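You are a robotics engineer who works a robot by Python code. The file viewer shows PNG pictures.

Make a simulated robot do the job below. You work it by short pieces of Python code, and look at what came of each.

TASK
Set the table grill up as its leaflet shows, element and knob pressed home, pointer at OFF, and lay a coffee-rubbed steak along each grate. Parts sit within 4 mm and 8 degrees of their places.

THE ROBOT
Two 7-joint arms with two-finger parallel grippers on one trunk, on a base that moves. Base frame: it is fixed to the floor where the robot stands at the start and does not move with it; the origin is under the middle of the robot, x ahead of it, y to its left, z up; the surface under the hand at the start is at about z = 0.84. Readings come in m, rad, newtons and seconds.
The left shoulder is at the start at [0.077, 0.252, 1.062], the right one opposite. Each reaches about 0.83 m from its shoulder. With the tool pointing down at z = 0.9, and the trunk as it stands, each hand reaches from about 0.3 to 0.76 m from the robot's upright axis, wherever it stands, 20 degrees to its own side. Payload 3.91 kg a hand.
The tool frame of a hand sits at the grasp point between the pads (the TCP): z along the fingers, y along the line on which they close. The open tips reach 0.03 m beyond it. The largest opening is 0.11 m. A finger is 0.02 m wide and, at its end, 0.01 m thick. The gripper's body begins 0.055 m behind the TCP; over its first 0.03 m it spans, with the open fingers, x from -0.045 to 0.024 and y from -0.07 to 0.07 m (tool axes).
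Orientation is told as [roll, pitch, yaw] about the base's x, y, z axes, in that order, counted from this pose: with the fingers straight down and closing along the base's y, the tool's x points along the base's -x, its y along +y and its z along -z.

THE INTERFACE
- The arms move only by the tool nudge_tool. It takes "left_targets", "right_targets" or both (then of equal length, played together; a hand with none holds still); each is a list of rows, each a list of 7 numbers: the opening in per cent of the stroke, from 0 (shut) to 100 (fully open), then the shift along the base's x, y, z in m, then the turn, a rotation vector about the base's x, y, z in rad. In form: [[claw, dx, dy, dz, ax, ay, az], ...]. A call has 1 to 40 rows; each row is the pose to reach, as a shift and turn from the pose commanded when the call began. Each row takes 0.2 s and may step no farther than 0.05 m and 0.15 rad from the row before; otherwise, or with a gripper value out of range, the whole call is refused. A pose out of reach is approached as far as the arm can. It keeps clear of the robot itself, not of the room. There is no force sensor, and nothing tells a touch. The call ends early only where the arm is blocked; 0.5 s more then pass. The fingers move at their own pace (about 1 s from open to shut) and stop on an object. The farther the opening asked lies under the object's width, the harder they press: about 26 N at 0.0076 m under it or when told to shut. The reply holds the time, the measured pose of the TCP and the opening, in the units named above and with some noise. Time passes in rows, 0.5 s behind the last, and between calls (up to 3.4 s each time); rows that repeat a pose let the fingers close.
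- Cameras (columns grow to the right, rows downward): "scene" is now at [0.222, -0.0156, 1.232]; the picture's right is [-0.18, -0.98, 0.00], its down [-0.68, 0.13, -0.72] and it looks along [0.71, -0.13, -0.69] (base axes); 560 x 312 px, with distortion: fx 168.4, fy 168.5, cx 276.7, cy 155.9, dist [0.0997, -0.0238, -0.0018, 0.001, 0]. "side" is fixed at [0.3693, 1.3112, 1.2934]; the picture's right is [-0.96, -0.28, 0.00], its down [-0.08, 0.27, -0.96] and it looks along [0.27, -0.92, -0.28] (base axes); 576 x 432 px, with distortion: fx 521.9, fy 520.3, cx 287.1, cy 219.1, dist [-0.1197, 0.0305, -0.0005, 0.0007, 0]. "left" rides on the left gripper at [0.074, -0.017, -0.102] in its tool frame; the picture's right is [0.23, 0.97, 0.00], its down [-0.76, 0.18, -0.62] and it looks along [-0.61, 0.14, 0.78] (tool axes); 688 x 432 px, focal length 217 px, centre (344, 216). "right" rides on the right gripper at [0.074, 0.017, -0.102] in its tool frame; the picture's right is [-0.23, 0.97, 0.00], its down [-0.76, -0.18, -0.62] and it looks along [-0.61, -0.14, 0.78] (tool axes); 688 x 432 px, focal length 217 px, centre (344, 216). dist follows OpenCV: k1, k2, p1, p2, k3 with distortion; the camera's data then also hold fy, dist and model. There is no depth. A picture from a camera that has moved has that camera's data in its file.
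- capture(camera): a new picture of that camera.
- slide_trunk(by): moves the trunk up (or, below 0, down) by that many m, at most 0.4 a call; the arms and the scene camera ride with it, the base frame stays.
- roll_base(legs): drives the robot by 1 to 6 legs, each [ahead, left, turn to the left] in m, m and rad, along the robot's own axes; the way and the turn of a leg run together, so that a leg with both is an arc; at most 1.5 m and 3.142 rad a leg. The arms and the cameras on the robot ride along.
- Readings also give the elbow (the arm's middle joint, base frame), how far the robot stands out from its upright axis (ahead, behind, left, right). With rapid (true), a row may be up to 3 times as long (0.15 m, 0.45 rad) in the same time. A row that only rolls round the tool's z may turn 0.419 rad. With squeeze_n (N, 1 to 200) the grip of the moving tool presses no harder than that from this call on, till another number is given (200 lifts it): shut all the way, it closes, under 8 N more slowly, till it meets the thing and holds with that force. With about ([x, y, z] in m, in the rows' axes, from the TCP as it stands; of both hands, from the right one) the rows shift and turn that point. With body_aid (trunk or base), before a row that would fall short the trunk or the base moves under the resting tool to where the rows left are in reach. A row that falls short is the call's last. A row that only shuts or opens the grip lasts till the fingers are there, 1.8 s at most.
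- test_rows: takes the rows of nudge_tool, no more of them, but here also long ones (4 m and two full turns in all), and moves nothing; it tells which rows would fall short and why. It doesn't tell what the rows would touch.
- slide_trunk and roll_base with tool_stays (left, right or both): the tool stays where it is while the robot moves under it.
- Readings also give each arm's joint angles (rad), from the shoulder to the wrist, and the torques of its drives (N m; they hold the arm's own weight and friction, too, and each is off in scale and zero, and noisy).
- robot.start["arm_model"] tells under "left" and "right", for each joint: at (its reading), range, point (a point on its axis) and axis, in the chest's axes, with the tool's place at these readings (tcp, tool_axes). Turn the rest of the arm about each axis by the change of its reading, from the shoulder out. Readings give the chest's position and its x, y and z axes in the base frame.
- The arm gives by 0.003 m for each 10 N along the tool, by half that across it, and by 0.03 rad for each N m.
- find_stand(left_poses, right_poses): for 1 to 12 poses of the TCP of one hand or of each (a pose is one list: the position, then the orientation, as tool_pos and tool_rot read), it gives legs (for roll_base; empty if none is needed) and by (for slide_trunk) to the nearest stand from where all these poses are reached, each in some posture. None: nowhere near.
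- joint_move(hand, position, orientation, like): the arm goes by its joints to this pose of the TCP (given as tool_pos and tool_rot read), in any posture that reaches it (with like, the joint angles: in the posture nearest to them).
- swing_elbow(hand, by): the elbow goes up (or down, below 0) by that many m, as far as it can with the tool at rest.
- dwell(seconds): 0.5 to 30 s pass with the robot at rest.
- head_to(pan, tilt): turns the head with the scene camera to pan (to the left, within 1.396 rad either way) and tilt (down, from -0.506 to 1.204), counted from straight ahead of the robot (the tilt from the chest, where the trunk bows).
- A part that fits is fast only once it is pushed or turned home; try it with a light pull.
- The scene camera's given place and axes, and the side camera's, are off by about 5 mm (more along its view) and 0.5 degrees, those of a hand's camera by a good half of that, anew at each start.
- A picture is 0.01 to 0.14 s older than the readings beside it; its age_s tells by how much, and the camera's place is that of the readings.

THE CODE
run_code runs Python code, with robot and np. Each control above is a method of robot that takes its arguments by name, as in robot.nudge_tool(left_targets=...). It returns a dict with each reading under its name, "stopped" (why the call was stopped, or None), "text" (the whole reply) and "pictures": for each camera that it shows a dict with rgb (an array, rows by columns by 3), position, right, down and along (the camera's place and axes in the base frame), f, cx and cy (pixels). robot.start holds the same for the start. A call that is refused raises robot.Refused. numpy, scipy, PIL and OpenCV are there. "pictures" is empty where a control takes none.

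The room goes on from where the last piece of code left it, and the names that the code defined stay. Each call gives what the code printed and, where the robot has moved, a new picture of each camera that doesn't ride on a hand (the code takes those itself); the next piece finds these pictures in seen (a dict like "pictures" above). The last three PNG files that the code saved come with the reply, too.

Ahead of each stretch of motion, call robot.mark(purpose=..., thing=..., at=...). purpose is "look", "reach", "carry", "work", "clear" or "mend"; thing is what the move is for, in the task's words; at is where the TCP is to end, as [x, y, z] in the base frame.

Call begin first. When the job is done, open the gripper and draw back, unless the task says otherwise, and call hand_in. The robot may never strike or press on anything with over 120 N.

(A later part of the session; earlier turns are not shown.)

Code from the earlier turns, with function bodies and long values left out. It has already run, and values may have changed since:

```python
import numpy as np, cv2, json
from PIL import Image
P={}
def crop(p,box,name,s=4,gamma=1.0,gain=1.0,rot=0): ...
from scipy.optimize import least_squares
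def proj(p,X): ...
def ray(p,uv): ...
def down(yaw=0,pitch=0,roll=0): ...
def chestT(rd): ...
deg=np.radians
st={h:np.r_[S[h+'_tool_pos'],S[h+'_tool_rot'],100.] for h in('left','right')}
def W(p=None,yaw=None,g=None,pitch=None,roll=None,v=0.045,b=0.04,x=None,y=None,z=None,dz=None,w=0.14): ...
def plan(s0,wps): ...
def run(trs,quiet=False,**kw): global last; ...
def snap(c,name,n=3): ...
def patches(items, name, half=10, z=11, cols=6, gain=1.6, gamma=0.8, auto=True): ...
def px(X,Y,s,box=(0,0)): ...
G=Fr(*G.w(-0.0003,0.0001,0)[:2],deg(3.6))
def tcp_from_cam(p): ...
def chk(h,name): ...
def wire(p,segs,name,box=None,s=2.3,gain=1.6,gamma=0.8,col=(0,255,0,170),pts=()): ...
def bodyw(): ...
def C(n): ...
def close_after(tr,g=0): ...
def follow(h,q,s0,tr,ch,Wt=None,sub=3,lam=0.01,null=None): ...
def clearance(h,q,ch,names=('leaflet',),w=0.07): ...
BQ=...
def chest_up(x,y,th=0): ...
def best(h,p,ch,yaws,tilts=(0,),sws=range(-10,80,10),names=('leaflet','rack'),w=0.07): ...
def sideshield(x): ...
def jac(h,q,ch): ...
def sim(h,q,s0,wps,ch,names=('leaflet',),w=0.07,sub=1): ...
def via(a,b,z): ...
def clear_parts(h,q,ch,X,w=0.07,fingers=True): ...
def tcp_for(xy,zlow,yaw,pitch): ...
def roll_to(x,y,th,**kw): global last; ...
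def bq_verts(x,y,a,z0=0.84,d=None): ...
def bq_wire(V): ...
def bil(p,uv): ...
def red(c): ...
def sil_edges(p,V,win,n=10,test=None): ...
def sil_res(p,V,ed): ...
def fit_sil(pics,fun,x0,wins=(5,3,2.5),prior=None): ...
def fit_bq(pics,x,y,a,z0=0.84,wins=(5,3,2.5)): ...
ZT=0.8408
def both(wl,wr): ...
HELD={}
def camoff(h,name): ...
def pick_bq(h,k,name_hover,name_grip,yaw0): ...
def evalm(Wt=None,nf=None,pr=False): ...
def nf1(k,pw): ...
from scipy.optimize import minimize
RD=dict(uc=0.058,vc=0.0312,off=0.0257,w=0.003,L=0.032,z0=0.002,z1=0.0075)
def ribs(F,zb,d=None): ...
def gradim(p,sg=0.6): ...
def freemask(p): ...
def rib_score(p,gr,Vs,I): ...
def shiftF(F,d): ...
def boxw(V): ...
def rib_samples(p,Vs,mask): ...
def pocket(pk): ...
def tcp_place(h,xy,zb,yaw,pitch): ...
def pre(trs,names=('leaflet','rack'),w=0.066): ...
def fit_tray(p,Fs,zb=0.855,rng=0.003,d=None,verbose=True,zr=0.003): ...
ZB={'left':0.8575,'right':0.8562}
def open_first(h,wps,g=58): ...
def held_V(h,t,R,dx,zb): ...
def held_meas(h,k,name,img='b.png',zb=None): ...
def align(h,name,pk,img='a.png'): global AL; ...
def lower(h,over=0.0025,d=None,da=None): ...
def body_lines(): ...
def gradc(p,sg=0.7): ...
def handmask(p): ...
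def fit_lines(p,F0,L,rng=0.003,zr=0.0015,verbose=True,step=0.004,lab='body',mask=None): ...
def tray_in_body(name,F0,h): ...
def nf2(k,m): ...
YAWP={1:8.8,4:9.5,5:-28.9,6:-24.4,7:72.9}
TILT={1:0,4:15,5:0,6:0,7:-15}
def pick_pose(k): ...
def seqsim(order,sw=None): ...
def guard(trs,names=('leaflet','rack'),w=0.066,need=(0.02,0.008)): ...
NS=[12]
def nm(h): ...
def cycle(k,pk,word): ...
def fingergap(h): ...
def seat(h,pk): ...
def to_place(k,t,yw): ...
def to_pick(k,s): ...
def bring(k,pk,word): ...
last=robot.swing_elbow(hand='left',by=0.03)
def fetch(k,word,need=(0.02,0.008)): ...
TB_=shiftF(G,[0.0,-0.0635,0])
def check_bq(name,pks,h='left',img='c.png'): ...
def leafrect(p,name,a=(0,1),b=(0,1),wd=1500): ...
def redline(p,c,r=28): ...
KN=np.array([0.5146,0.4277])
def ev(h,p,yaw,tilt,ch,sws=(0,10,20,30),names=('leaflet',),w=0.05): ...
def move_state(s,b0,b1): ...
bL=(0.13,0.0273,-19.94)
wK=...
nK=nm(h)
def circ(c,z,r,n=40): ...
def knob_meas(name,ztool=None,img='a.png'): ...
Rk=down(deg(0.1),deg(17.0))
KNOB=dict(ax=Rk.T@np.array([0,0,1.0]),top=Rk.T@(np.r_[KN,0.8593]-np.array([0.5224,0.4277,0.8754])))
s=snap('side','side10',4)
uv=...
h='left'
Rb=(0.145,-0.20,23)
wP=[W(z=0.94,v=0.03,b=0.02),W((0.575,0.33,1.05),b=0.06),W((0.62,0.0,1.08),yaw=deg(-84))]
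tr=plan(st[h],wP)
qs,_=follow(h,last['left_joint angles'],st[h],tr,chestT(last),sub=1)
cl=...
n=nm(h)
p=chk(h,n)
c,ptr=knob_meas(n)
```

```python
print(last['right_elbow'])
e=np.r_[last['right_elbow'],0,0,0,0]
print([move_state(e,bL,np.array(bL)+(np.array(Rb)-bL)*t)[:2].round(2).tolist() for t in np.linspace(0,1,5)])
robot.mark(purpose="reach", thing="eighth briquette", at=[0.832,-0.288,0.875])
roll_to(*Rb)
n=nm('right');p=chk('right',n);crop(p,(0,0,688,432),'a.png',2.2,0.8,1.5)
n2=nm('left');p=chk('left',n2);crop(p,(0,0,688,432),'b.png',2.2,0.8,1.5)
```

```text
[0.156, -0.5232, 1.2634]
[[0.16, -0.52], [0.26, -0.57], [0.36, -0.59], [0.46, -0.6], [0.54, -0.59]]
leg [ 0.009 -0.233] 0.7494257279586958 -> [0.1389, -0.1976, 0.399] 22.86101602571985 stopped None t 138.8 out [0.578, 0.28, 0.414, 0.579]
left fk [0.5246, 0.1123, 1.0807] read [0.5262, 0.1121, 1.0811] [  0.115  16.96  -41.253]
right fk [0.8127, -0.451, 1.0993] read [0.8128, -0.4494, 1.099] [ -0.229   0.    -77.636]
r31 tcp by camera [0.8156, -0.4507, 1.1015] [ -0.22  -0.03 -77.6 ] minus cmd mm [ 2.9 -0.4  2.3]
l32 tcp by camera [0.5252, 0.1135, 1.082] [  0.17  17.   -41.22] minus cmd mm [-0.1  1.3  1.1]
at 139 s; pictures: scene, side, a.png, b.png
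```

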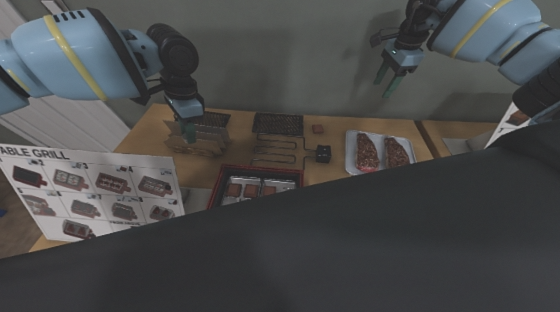

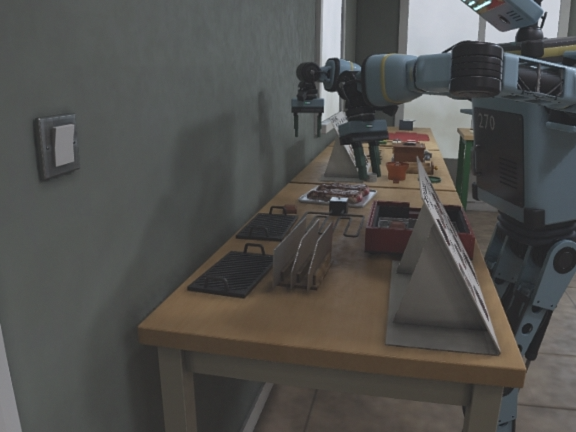

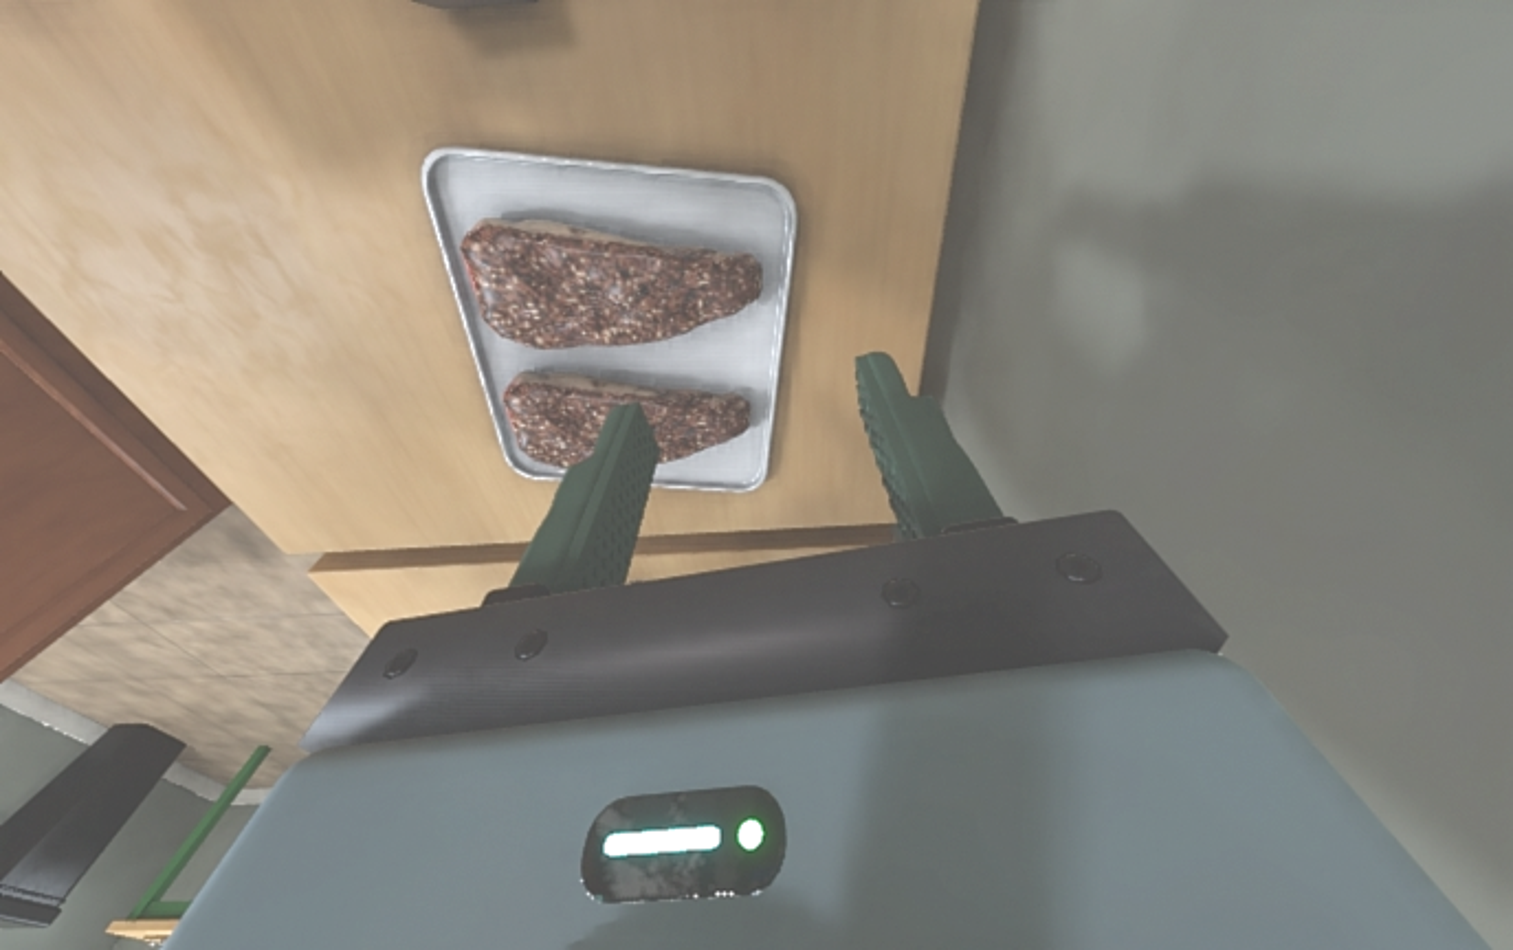

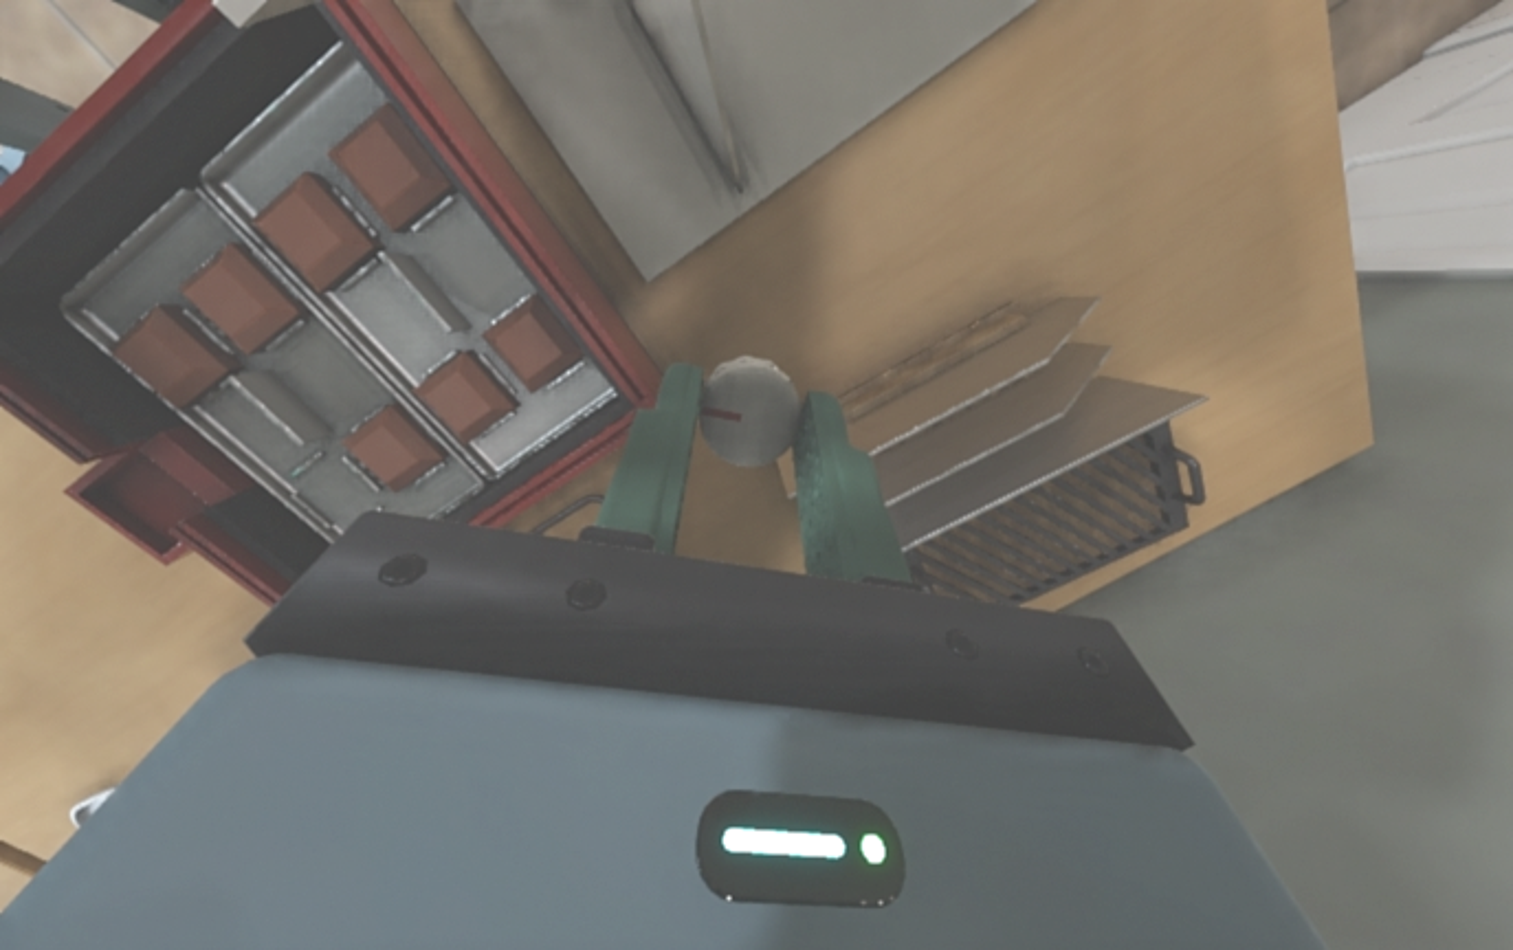

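```python
F=fit_lines(C('l32'),G,body_lines(),rng=0.003);wire(C('l32'),bodyw(),'b.png',(0,0,340,300),4,col=(0,255,0,110))
F=fit_lines(C('l30'),G,body_lines(),rng=0.003)
h='right';YAWP[8]=-76.2;TILT[8]=0;b=pick_pose(8);print(b)
tr=plan(st[h],[W((b[0],b[1],0.975),yaw=deg(-76.2),pitch=0,roll=0,b=0.04),W(z=0.915,v=0.03)])
guard({h:np.vstack([tr,np.r_[b,tr[-1][3:]]])})
robot.mark(purpose="reach", thing="eighth briquette", at=[float(v) for v in b])
run({h:tr});n=nm(h);p=chk(h,n)
r,e,k=fit_sil([p],lambda v:bq_verts(v[0],v[1],v[2],ZT),[BQ[8][0],BQ[8][1],deg(BQ[8][2])],(6,4,2.5),np.array([.01,.01,.3]));print(n,r.tolist(),np.degrees(r[2]),e,k)
wire(p,bq_wire(bq_verts(*r,ZT)),'a.png',s=2.2)
```

```text
body shift mm [-3.61 -4.27] deg 0.20 dz -1.0 score 0.416 (median 0.302) 508
  body shift mm [-3.64 -0.37] deg 0.26 dz 1.0 score 0.470 (median 0.326) 629
[ 0.832 -0.288  0.875]
  plan right 9 rows, end sw 1 j6 0.37 err 0  | leaflet 451 upper at [ 0.83 -0.29  0.87] | rack 303 cam at [ 0.83 -0.29  0.87]
right pos [0.8337, -0.2896, 0.9154] rot [ -0.1  -0.2 -76.1] w 0.0655 err mm [ 1.7 -1.8  0.4] 
   q [ 1.445  0.503 -1.527  0.714 -1.662  1.342 -1.197] elbow [0.57, -0.434, 1.1771] sw 0 tq [22.43, 3.37, 3.66, 1.66, -0.05, 0.27, 0.01]
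t 140.8 stopped None base [0.139, -0.1978, 0.401] chest [0.1313, -0.2014, 1.2595] [0.9126, 0.3846, -0.1387]
{"right joints allow a turn about the tool's z of": [4.189, -1.745]}
r33 tcp by camera [0.8333, -0.2885, 0.9161] [ -0.1   -0.15 -76.12] minus cmd mm [ 1.2 -0.7  1.1]
r33 [0.8367865601975885, -0.2779495233327293, -0.14373092054546543] -8.235175132785342 0.19119361816409164 [6]
at 141 s; pictures: scene, side, b.png, a.png
```

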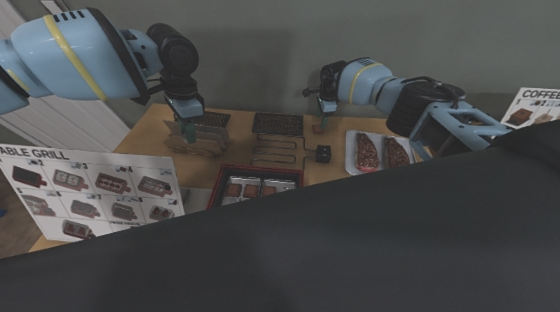

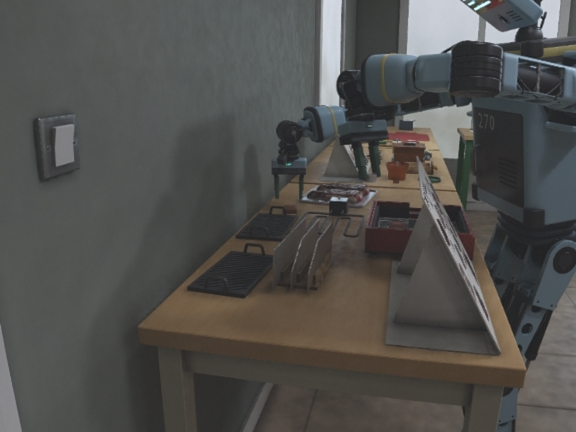

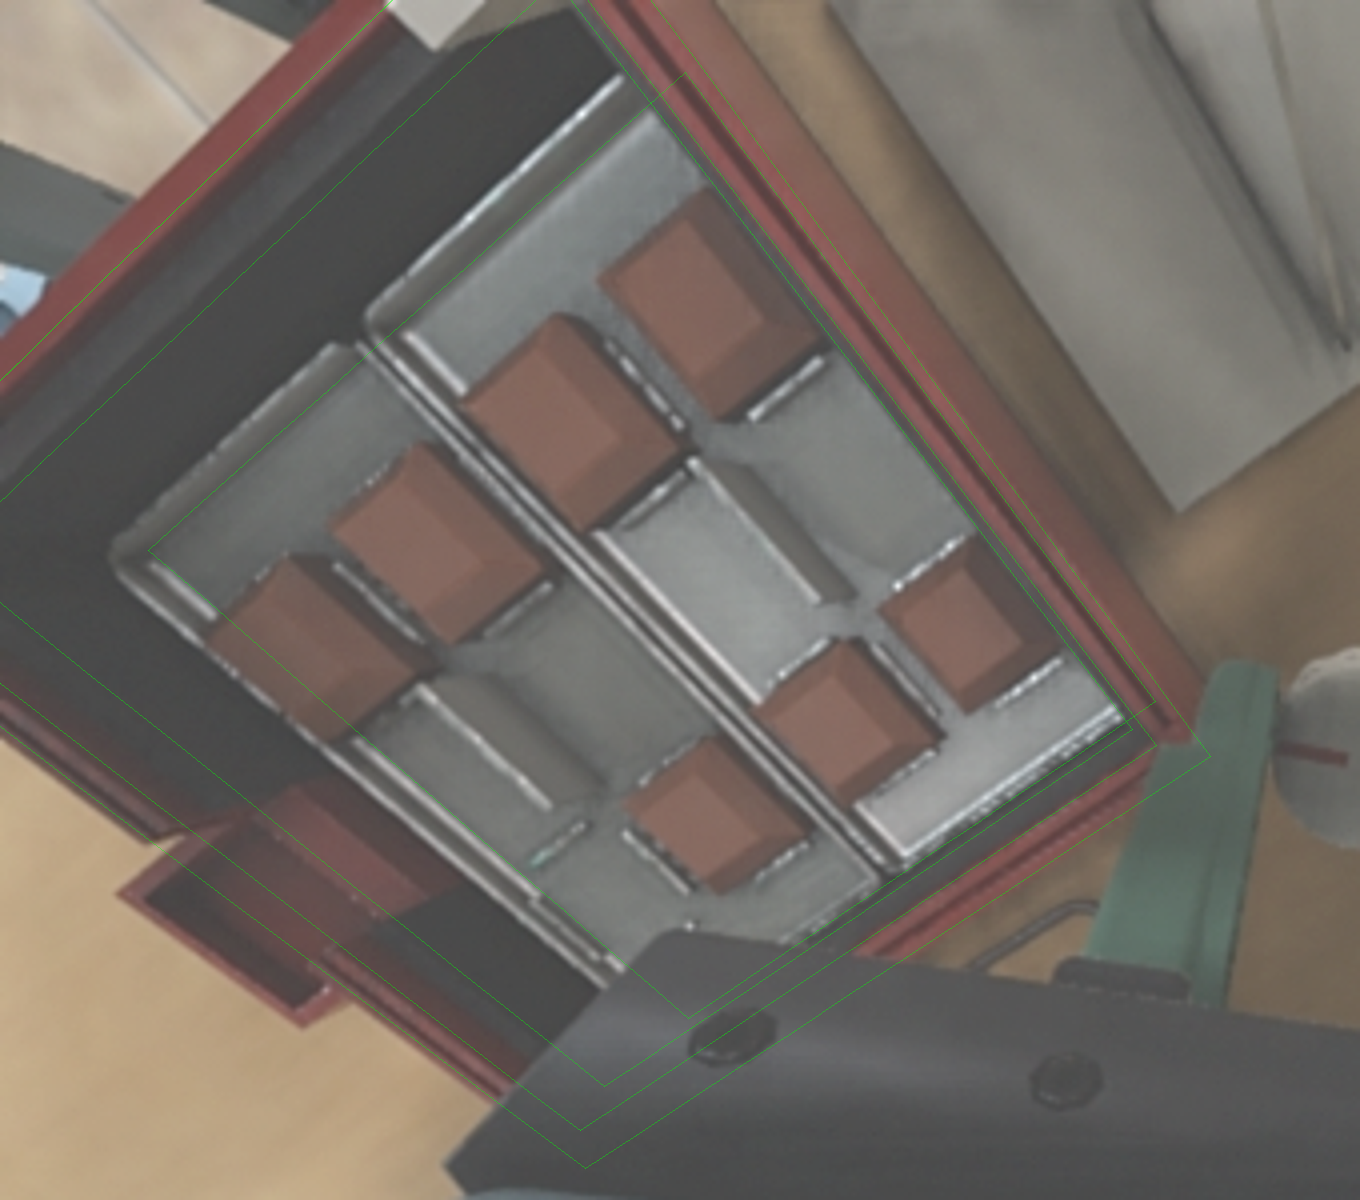

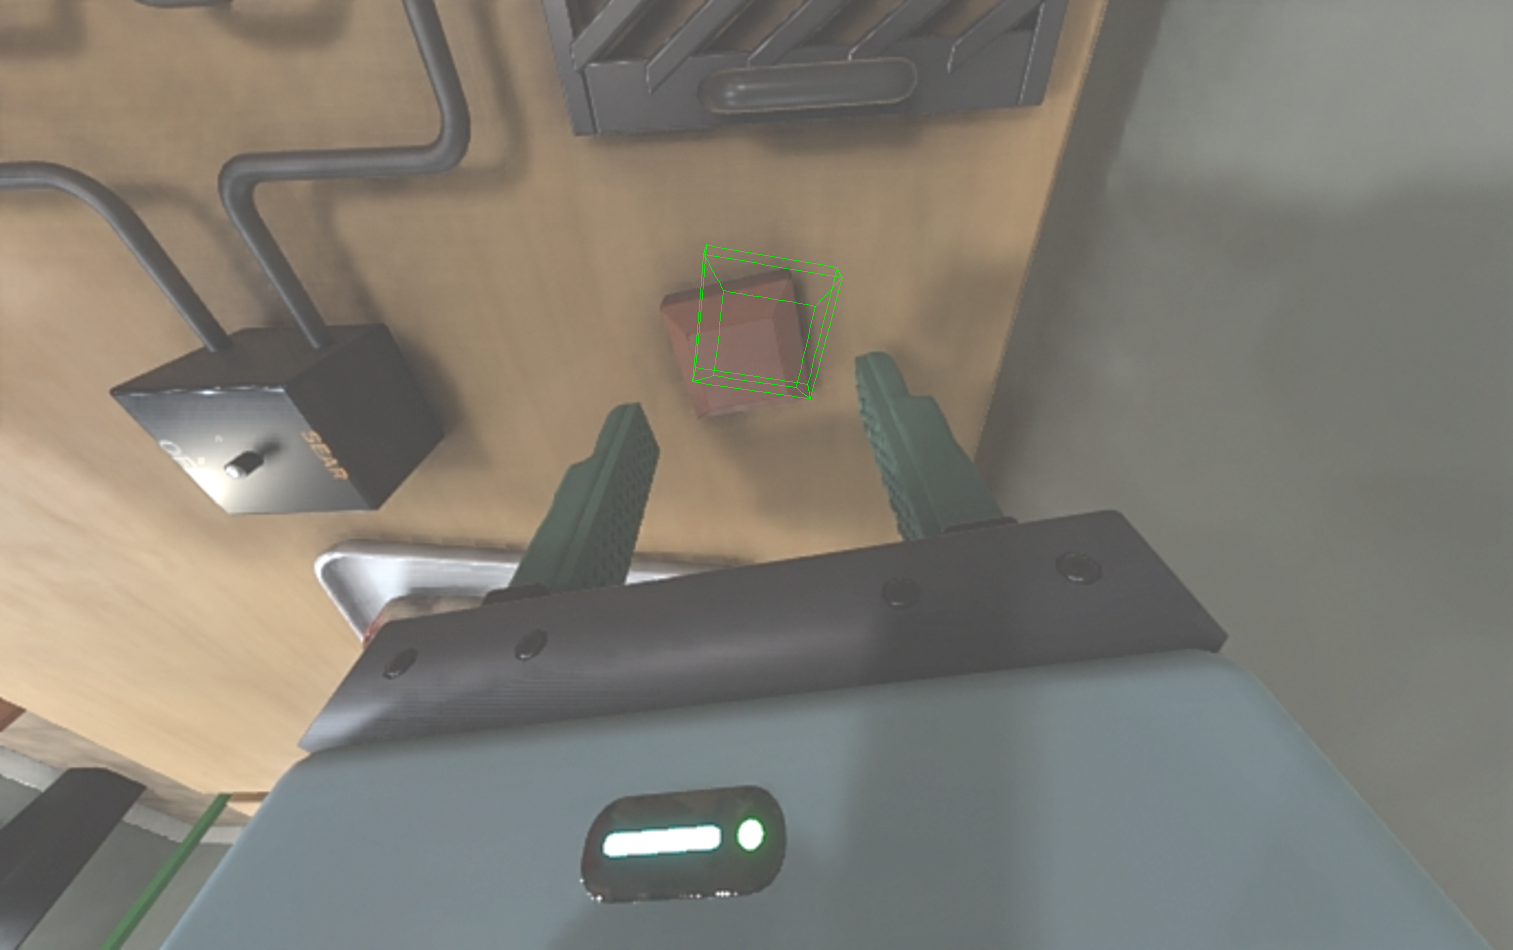

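```python
p=C('r33');V=bq_verts(BQ[8][0],BQ[8][1],deg(BQ[8][2]),ZT);print(V.round(4).tolist())
uv=proj(p,V.mean(0)).astype(int);wire(p,bq_wire(V),'a.png',(uv[0]-70,uv[1]-55,uv[0]+70,uv[1]+55),8,gain=1.8)
crop(p,(35,135,215,245),'b.png',8,0.8,1.5)
```

```text
[[0.8488, -0.26, 0.8408], [0.8598, -0.3047, 0.8408], [0.8152, -0.3157, 0.8408], [0.8042, -0.271, 0.8408], [0.8488, -0.26, 0.8528], [0.8598, -0.3047, 0.8528], [0.8152, -0.3157, 0.8528], [0.8042, -0.271, 0.8528], [0.8431, -0.2695, 0.8608], [0.8503, -0.2989, 0.8608], [0.821, -0.3061, 0.8608], [0.8137, -0.2768, 0.8608]]
at 141 s; pictures: a.png, b.png
```

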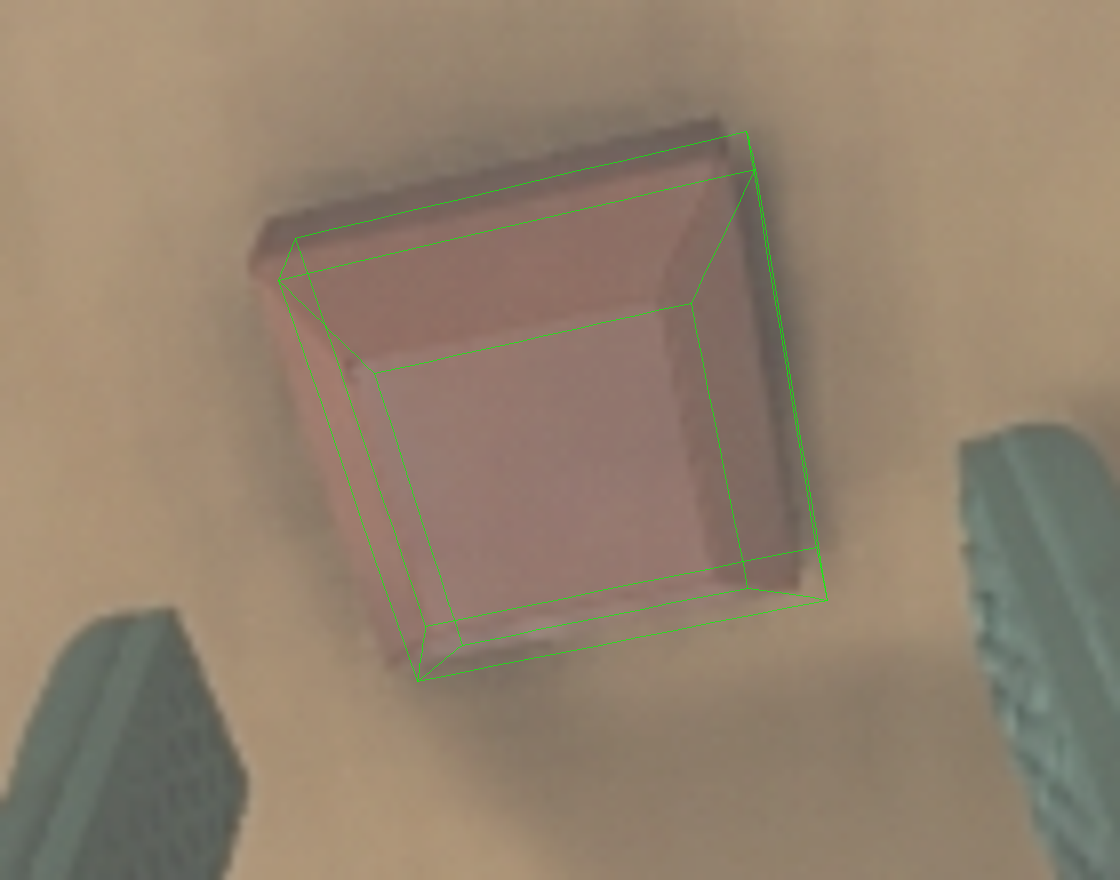

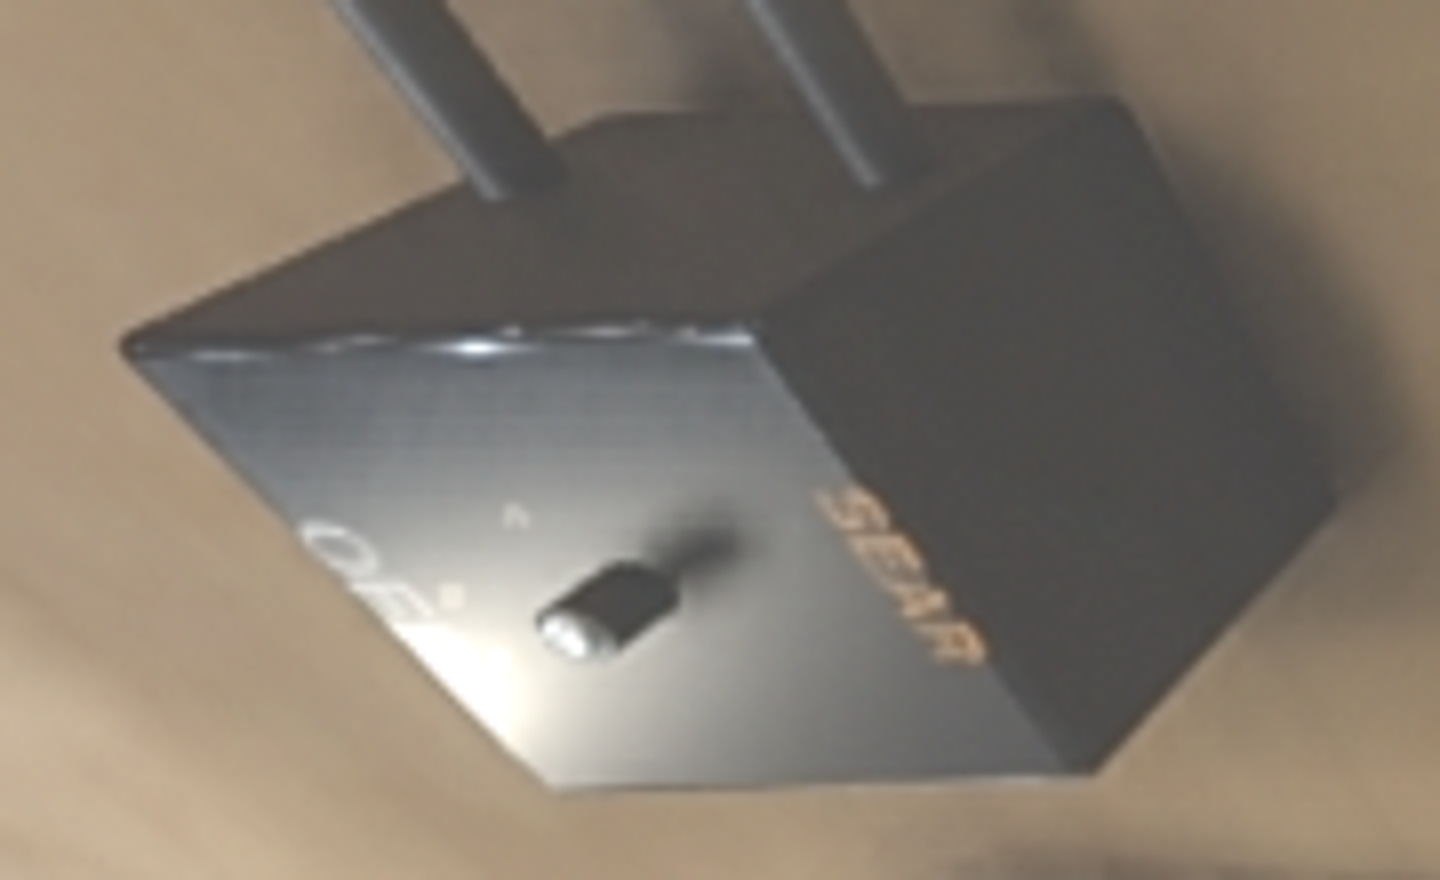

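```python
box=(uv[0]-70,uv[1]-55);ob={3:(265,217),0:(720,117),5:(797,590),6:(388,663),7:(248,260)}
r=least_squares(lambda v:np.concatenate([proj(p,bq_verts(v[0],v[1],v[2],ZT)[i])-px(*o,8,box) for i,o in ob.items()]),[BQ[8][0],BQ[8][1],deg(BQ[8][2])],x_scale=0.001)
print(r.x.tolist(),np.degrees(r.x[2]),r.fun.round(1))
t,R=tcp_from_cam(p);off=t-st['right'][:3]
BQ[8]=(r.x[0]-off[0]*0.5,r.x[1]-off[1]*0.5,np.degrees(r.x[2]));YAWP[8]=BQ[8][2]-90;b=pick_pose(8);print(b.tolist())
h='right';tr=close_after(plan(st[h],[W((b[0],b[1],0.895),yaw=deg(YAWP[8]),v=0.02,b=0.008),W(b,v=0.02)]))
run({h:tr});n8=nm(h);print(held_meas(h,8,n8))
```

```text
[0.8289892124739051, -0.28620538343722574, 0.22724133186758044] 13.019969246944056 [ 0.1  0.   0.1 -0.1  0.2 -0.  -0.3  0.5 -0.1 -0.1]
[0.8283657883144859, -0.28585675792599363, 0.8745]
right pos [0.8302, -0.2851, 0.874] rot [  0.   -0.1 -76.9] w 0.0453 err mm [ 1.8  0.8 -0.5] 
   q [ 1.382  0.443 -1.527  0.606 -1.663  1.274 -1.23 ] elbow [0.5667, -0.4154, 1.1596] sw 1 tq [22.91, 3.49, 2.62, 1.65, 0.13, 0.27, -0.1]
t 143.3 stopped None base [0.139, -0.1979, 0.401] chest [0.1313, -0.2015, 1.2595] [0.9126, 0.3846, -0.1388]
{"right joints allow a turn about the tool's z of": [4.189, -1.745]}
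r34 tcp by camera [0.83, -0.2848, 0.8759] [  0.    -0.07 -76.9 ] minus cmd mm [1.6 1.  1.4]
held: expected dx 0.6 fitted -0.3 n [18]; bottom centre in tool mm [ 0.3  0.3 35.1] width 0.0453
True
at 143 s; pictures: scene, side, b.png
```

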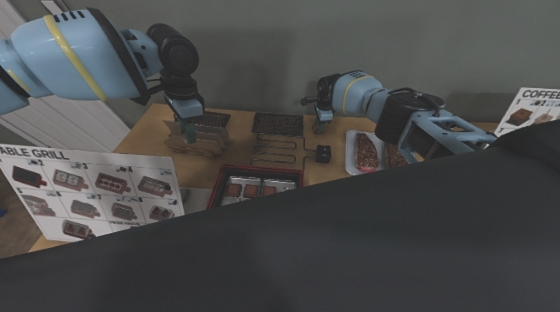

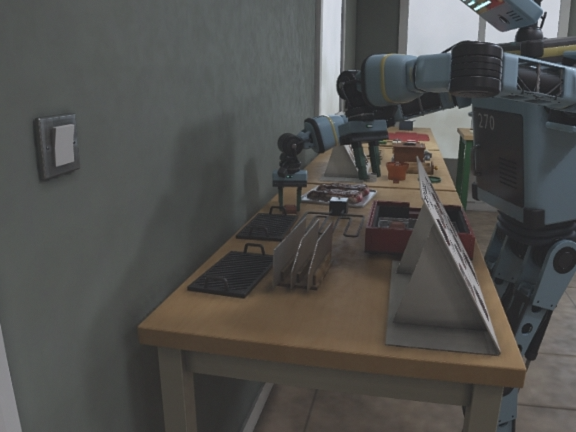

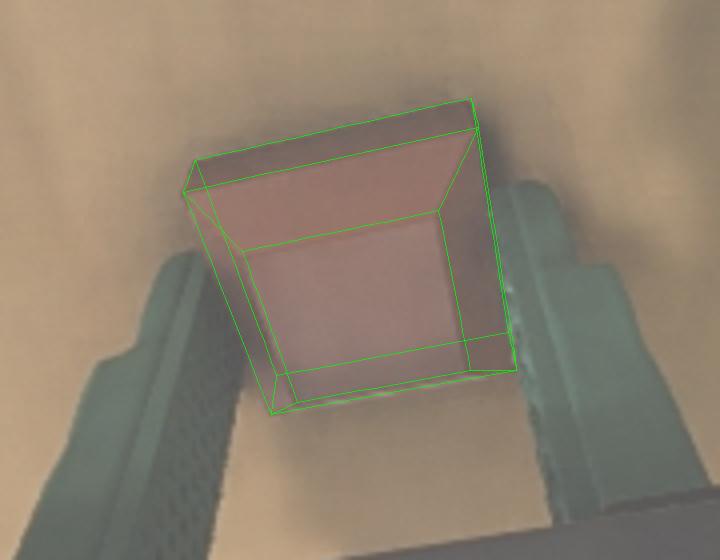

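```python
h='right';HELD[h]['V']+=np.array([0.0005,0,-0.001])
F=pocket((1,3));yw=F.a-np.pi/2;t=tcp_place(h,(F.x,F.y),0.873,yw,0);b=st[h][:3].copy()
tr=plan(st[h],[W(z=0.975,v=0.035,b=0.04),W((t[0],t[1],0.975),yaw=yw,b=0.025),W(t,v=0.02)]);guard({h:tr},w=0.046)
robot.mark(purpose="carry", thing="eighth briquette", at=[float(t[0]),float(t[1]),float(t[2]-0.011)])
run({h:tr});align(h,nm(h),(1,3))
```

```text
plan right 15 rows, end sw -5 j4 0.32 err 0  | leaflet 174 cam at [ 0.47 -0.18  0.96] | rack 224 cam at [ 0.47 -0.18  0.91]
right pos [0.4708, -0.1831, 0.907] rot [ -0.2  -0.3 -86.1] w 0.0453 err mm [ 1.   0.4 -0.1] 
   q [ 1.33   0.607 -1.693  2.112 -2.011  1.452  0.309] elbow [0.5598, -0.4753, 1.1445] sw -5 tq [15.4, 1.73, 5.36, 3.67, 0.1, 0.26, 0.04]
t 146.8 stopped None base [0.139, -0.1979, 0.401] chest [0.1312, -0.2016, 1.2596] [0.9127, 0.3847, -0.1381]
{"right joints allow a turn about the tool's z of": [2.967, -3.491]}
r35 tcp by camera [0.473, -0.1844, 0.9074] [ -0.14  -0.25 -86.12] minus cmd mm [ 3.2 -0.9  0.3]
  slip mm 0.1 n [24] bottom z 0.8733 tilt [ 0.   0.1 -0.  -0.1]
  tray shift mm [ 1.08 -1.75] deg -0.34 dz -0.7 score 0.354 (median 0.212) 235
  to pocket mm [-2.1 -1. ] deg -0.62 bottom over tray floor mm 15.5 tray in body [  1.1 -65.3]
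  clearance (np.float64(0.18310880493449813), 'leaflet', 'cam')
at 147 s; pictures: scene, side, a.png
```

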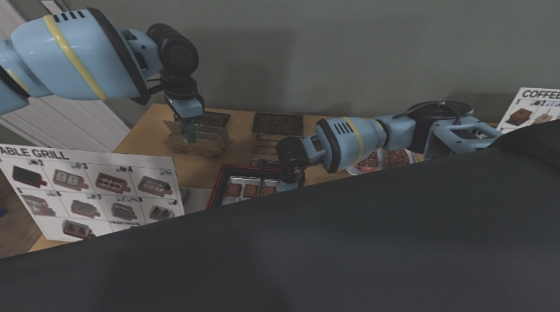

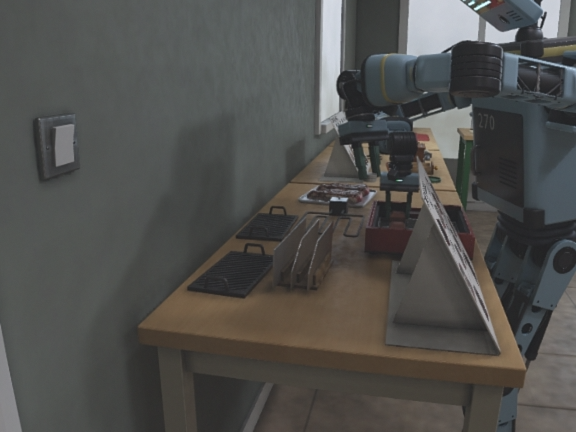

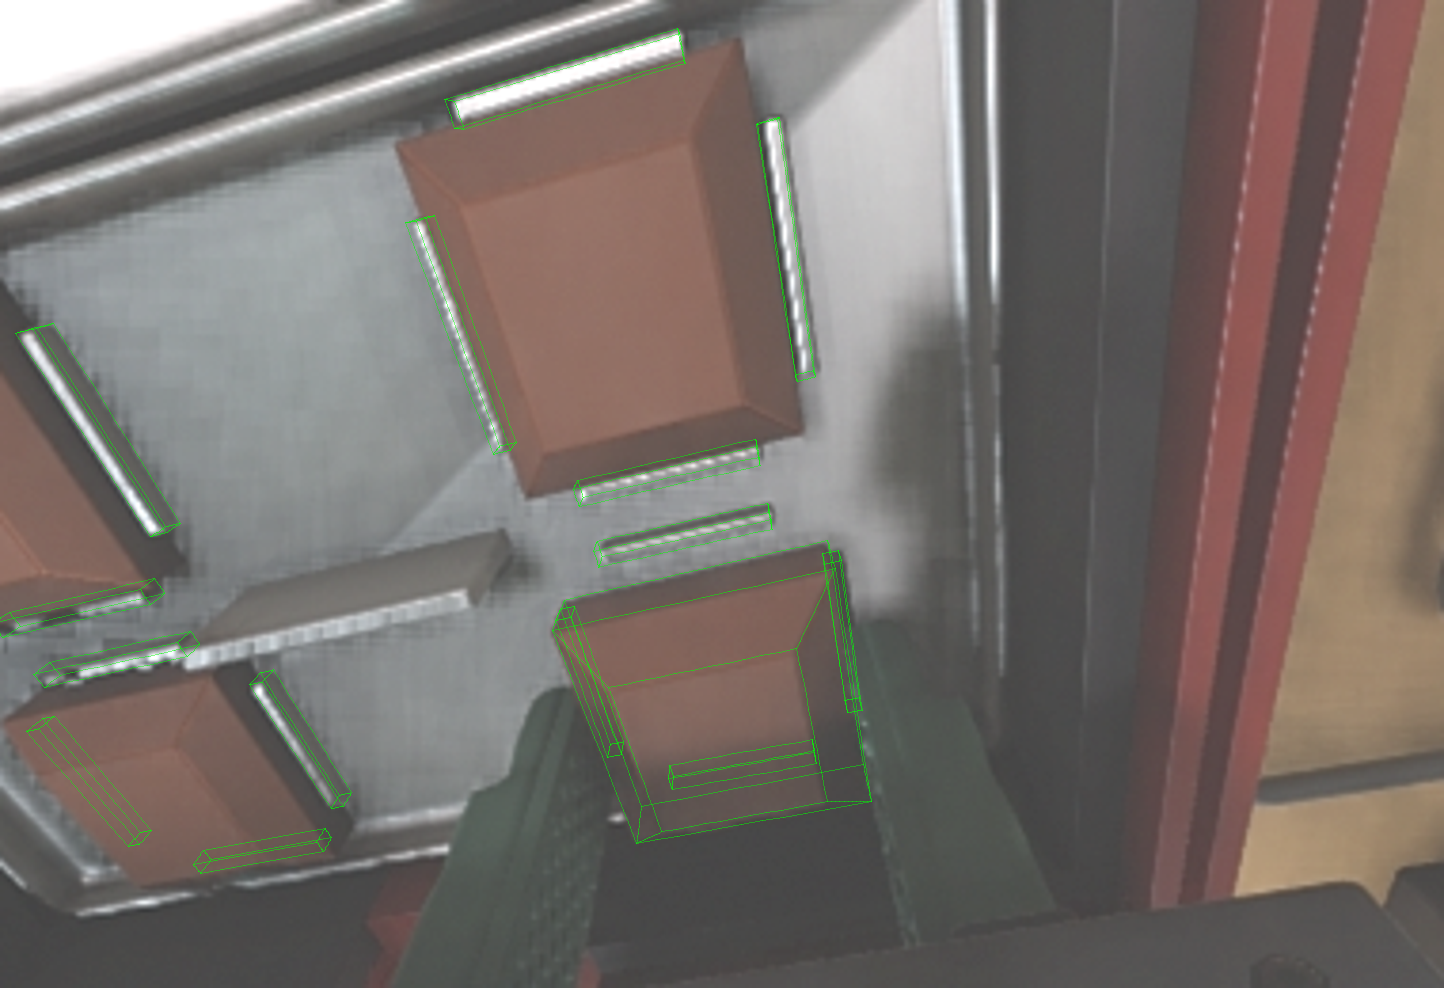

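```python
seat('right',(1,3));print(NS)
```

```text
finger gap 4.1, over 2.2
right pos [0.4686, -0.1839, 0.8944] rot [ -0.1  -0.1 -86.7] w 0.0453 err mm [1.  0.6 0.6] 
   q [ 1.307  0.604 -1.707  2.1   -2.044  1.436  0.319] elbow [0.5581, -0.4755, 1.1398] sw -5 tq [14.45, 1.56, 5.03, 4.74, 0.43, 0.3, 0.01]
t 147.7 stopped None base [0.1391, -0.1978, 0.401] chest [0.1315, -0.2015, 1.2596] [0.9126, 0.3847, -0.1384]
{"right joints allow a turn about the tool's z of": [3.142, -3.491]}
r36 tcp by camera [0.4702, -0.1835, 0.8947] [  0.02  -0.19 -86.53] minus cmd mm [2.5 1.  0.9]
Traceback (most recent call last):
  File "code66", line 6, in seat
    lower(h,ov,da=AL['da']*0.7);align(h,nm(h),pk)
                                ~~~~~^^^^^^^^^^^^
  File "code60", line 16, in align
    r,er,n=fit_sil([p],lambda v:V+ax*v[0],[0.0],(3,2.5));print('  slip mm %.1f n %s'%(r[0]*1000,n),'bottom z %.4f'%c[2],'tilt',np.round((V[:4,2]-c[2])*1000,1))
           ~~~~~~~^^^^^^^^^^^^^^^^^^^^^^^^^^^^^^^^^^^^^^
  File "code45", line 36, in fit_sil
    eds=[sil_edges(p,fun(x),w) for p in pics]
         ~~~~~~~~~^^^^^^^^^^^^
  File "code45", line 12, in sil_edges
    uv=proj(p,V);hull=ConvexHull(uv).vertices;cen=uv[hull].mean(0);out=[]
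                      ~~~~~~~~~~^^^^
ValueError: Points cannot contain NaN
at 148 s; pictures: scene, side
```

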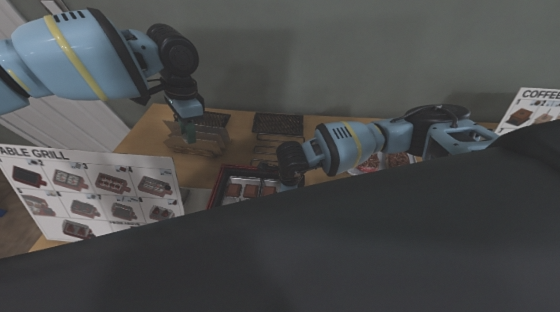

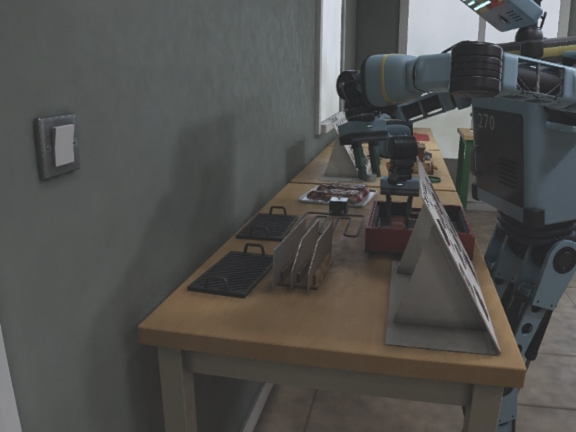

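```python
p=C('r36');t,R=tcp_from_cam(p);V=t+HELD['right']['V']@R.T;c=V[:4].mean(0)
F,Vs,_=fit_tray(p,[TB_],zb=ZB['right'],rng=0.005,zr=0.0015);pc=F.w(RD['uc'],-RD['vc'],0.857);print((pc-c)*1000,c[2],F.dz)
uv=proj(p,c).astype(int);wire(p,sum([boxw(V_) for V_ in Vs],[])+bq_wire(V),'a.png',(uv[0]-110,40,uv[0]+110,240),5,gain=1.7,col=(0,255,0,100))
crop(p,(uv[0]-110,40,uv[0]+110,240),'b.png',5,0.8,1.7)
```

```text
tray shift mm [ 0.09 -0.09] deg -0.21 dz -0.9 score 0.315 (median 0.188) 272
[-0.42  -0.23  -3.654] 0.8606538319395144 -0.0009477773142260016
at 148 s; pictures: a.png, b.png
```

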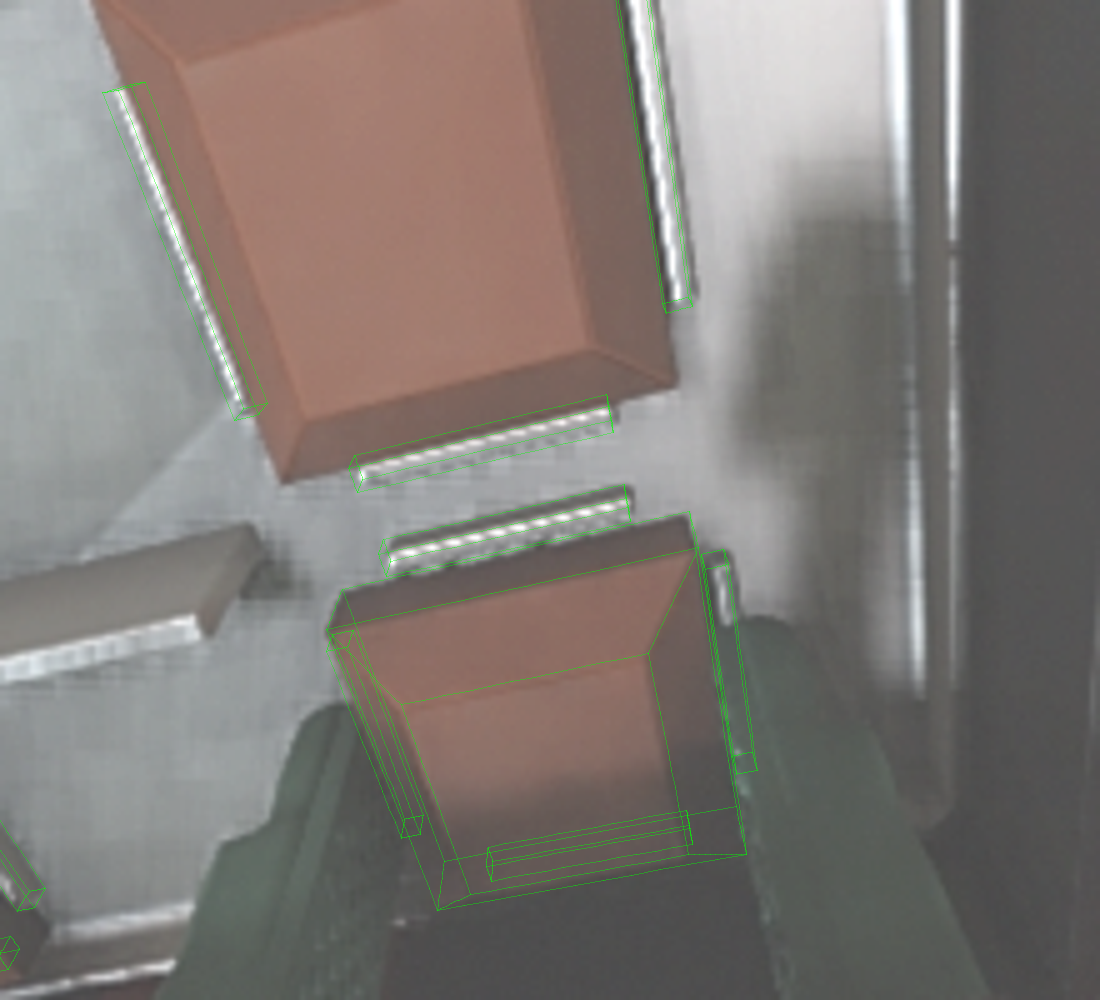

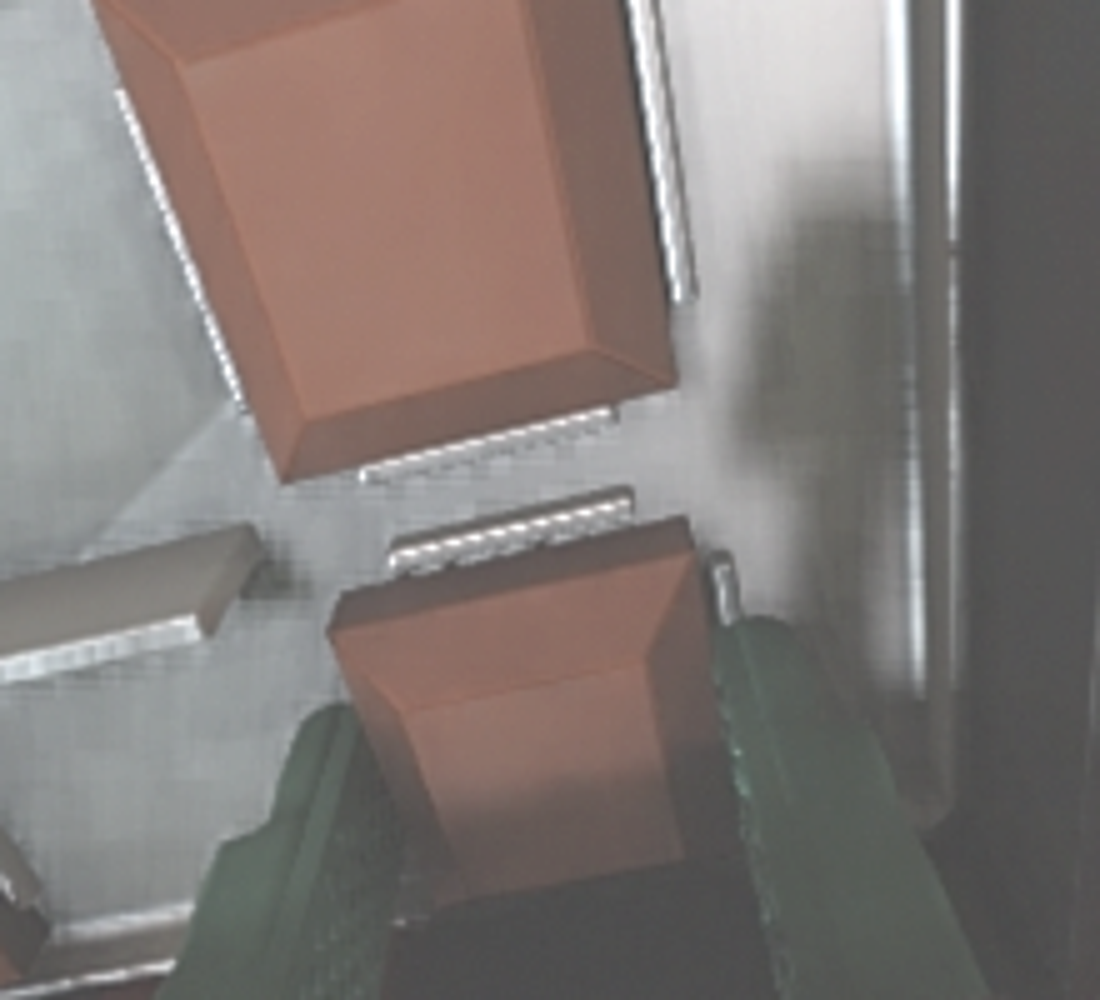

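```python
SK=G.w(0,-0.182,0.875);items=[]
for n in P:
    if P[n].get('cam') in('left','right'):
        p=C(n);uv=proj(p,SK)
        if np.isfinite(uv).all() and 5<uv[0]<683 and 5<uv[1]<427 and handmask(p)[int(uv[1]),int(uv[0])]:
            print(n,np.round(uv),round(np.linalg.norm(SK-p['position']),3),G.l(p['position']).round(3))
            items.append((np.linalg.norm(SK-p['position']),n,p,uv))
items.sort(key=lambda a:a[0])
o=Image.new('RGB',(1590,1060))
for k,(d,n,p,uv) in enumerate(items[:6]):
    hf=int(217*0.075/((SK-p['position'])@p['along']))
    patches([(n,p,uv)],'d.png',half=hf,z=8,cols=1);o.paste(Image.open('d.png').resize((526,526),Image.BICUBIC),(530*(k%3),530*(k//3)));print(n,hf)
o.save('a.png')
```

```text
right0 [269. 127.] 0.433 [-0.072 -0.024  1.271]
r1 [342. 133.] 0.3 [ 0.027 -0.096  1.161]
r2 [191. 191.] 0.268 [ 0.075 -0.359  1.062]
r3 [130. 247.] 0.212 [ 0.075 -0.35   0.979]
r4 [663.  85.] 0.303 [0.075 0.045 1.062]
r6 [ 10. 254.] 0.416 [ 0.076 -0.562  1.027]
r8 [491. 127.] 0.215 [ 0.075 -0.081  1.049]
r9 [543. 155.] 0.173 [ 0.074 -0.081  0.994]
r10 [426.  92.] 0.363 [ 0.077 -0.083  1.215]
l32 [ 73. 227.] 0.523 [0.09  0.216 1.202]
r9 130
r3 108
r8 96
r2 74
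r1 58
r4 100
at 148 s; pictures: d.png, a.png
```

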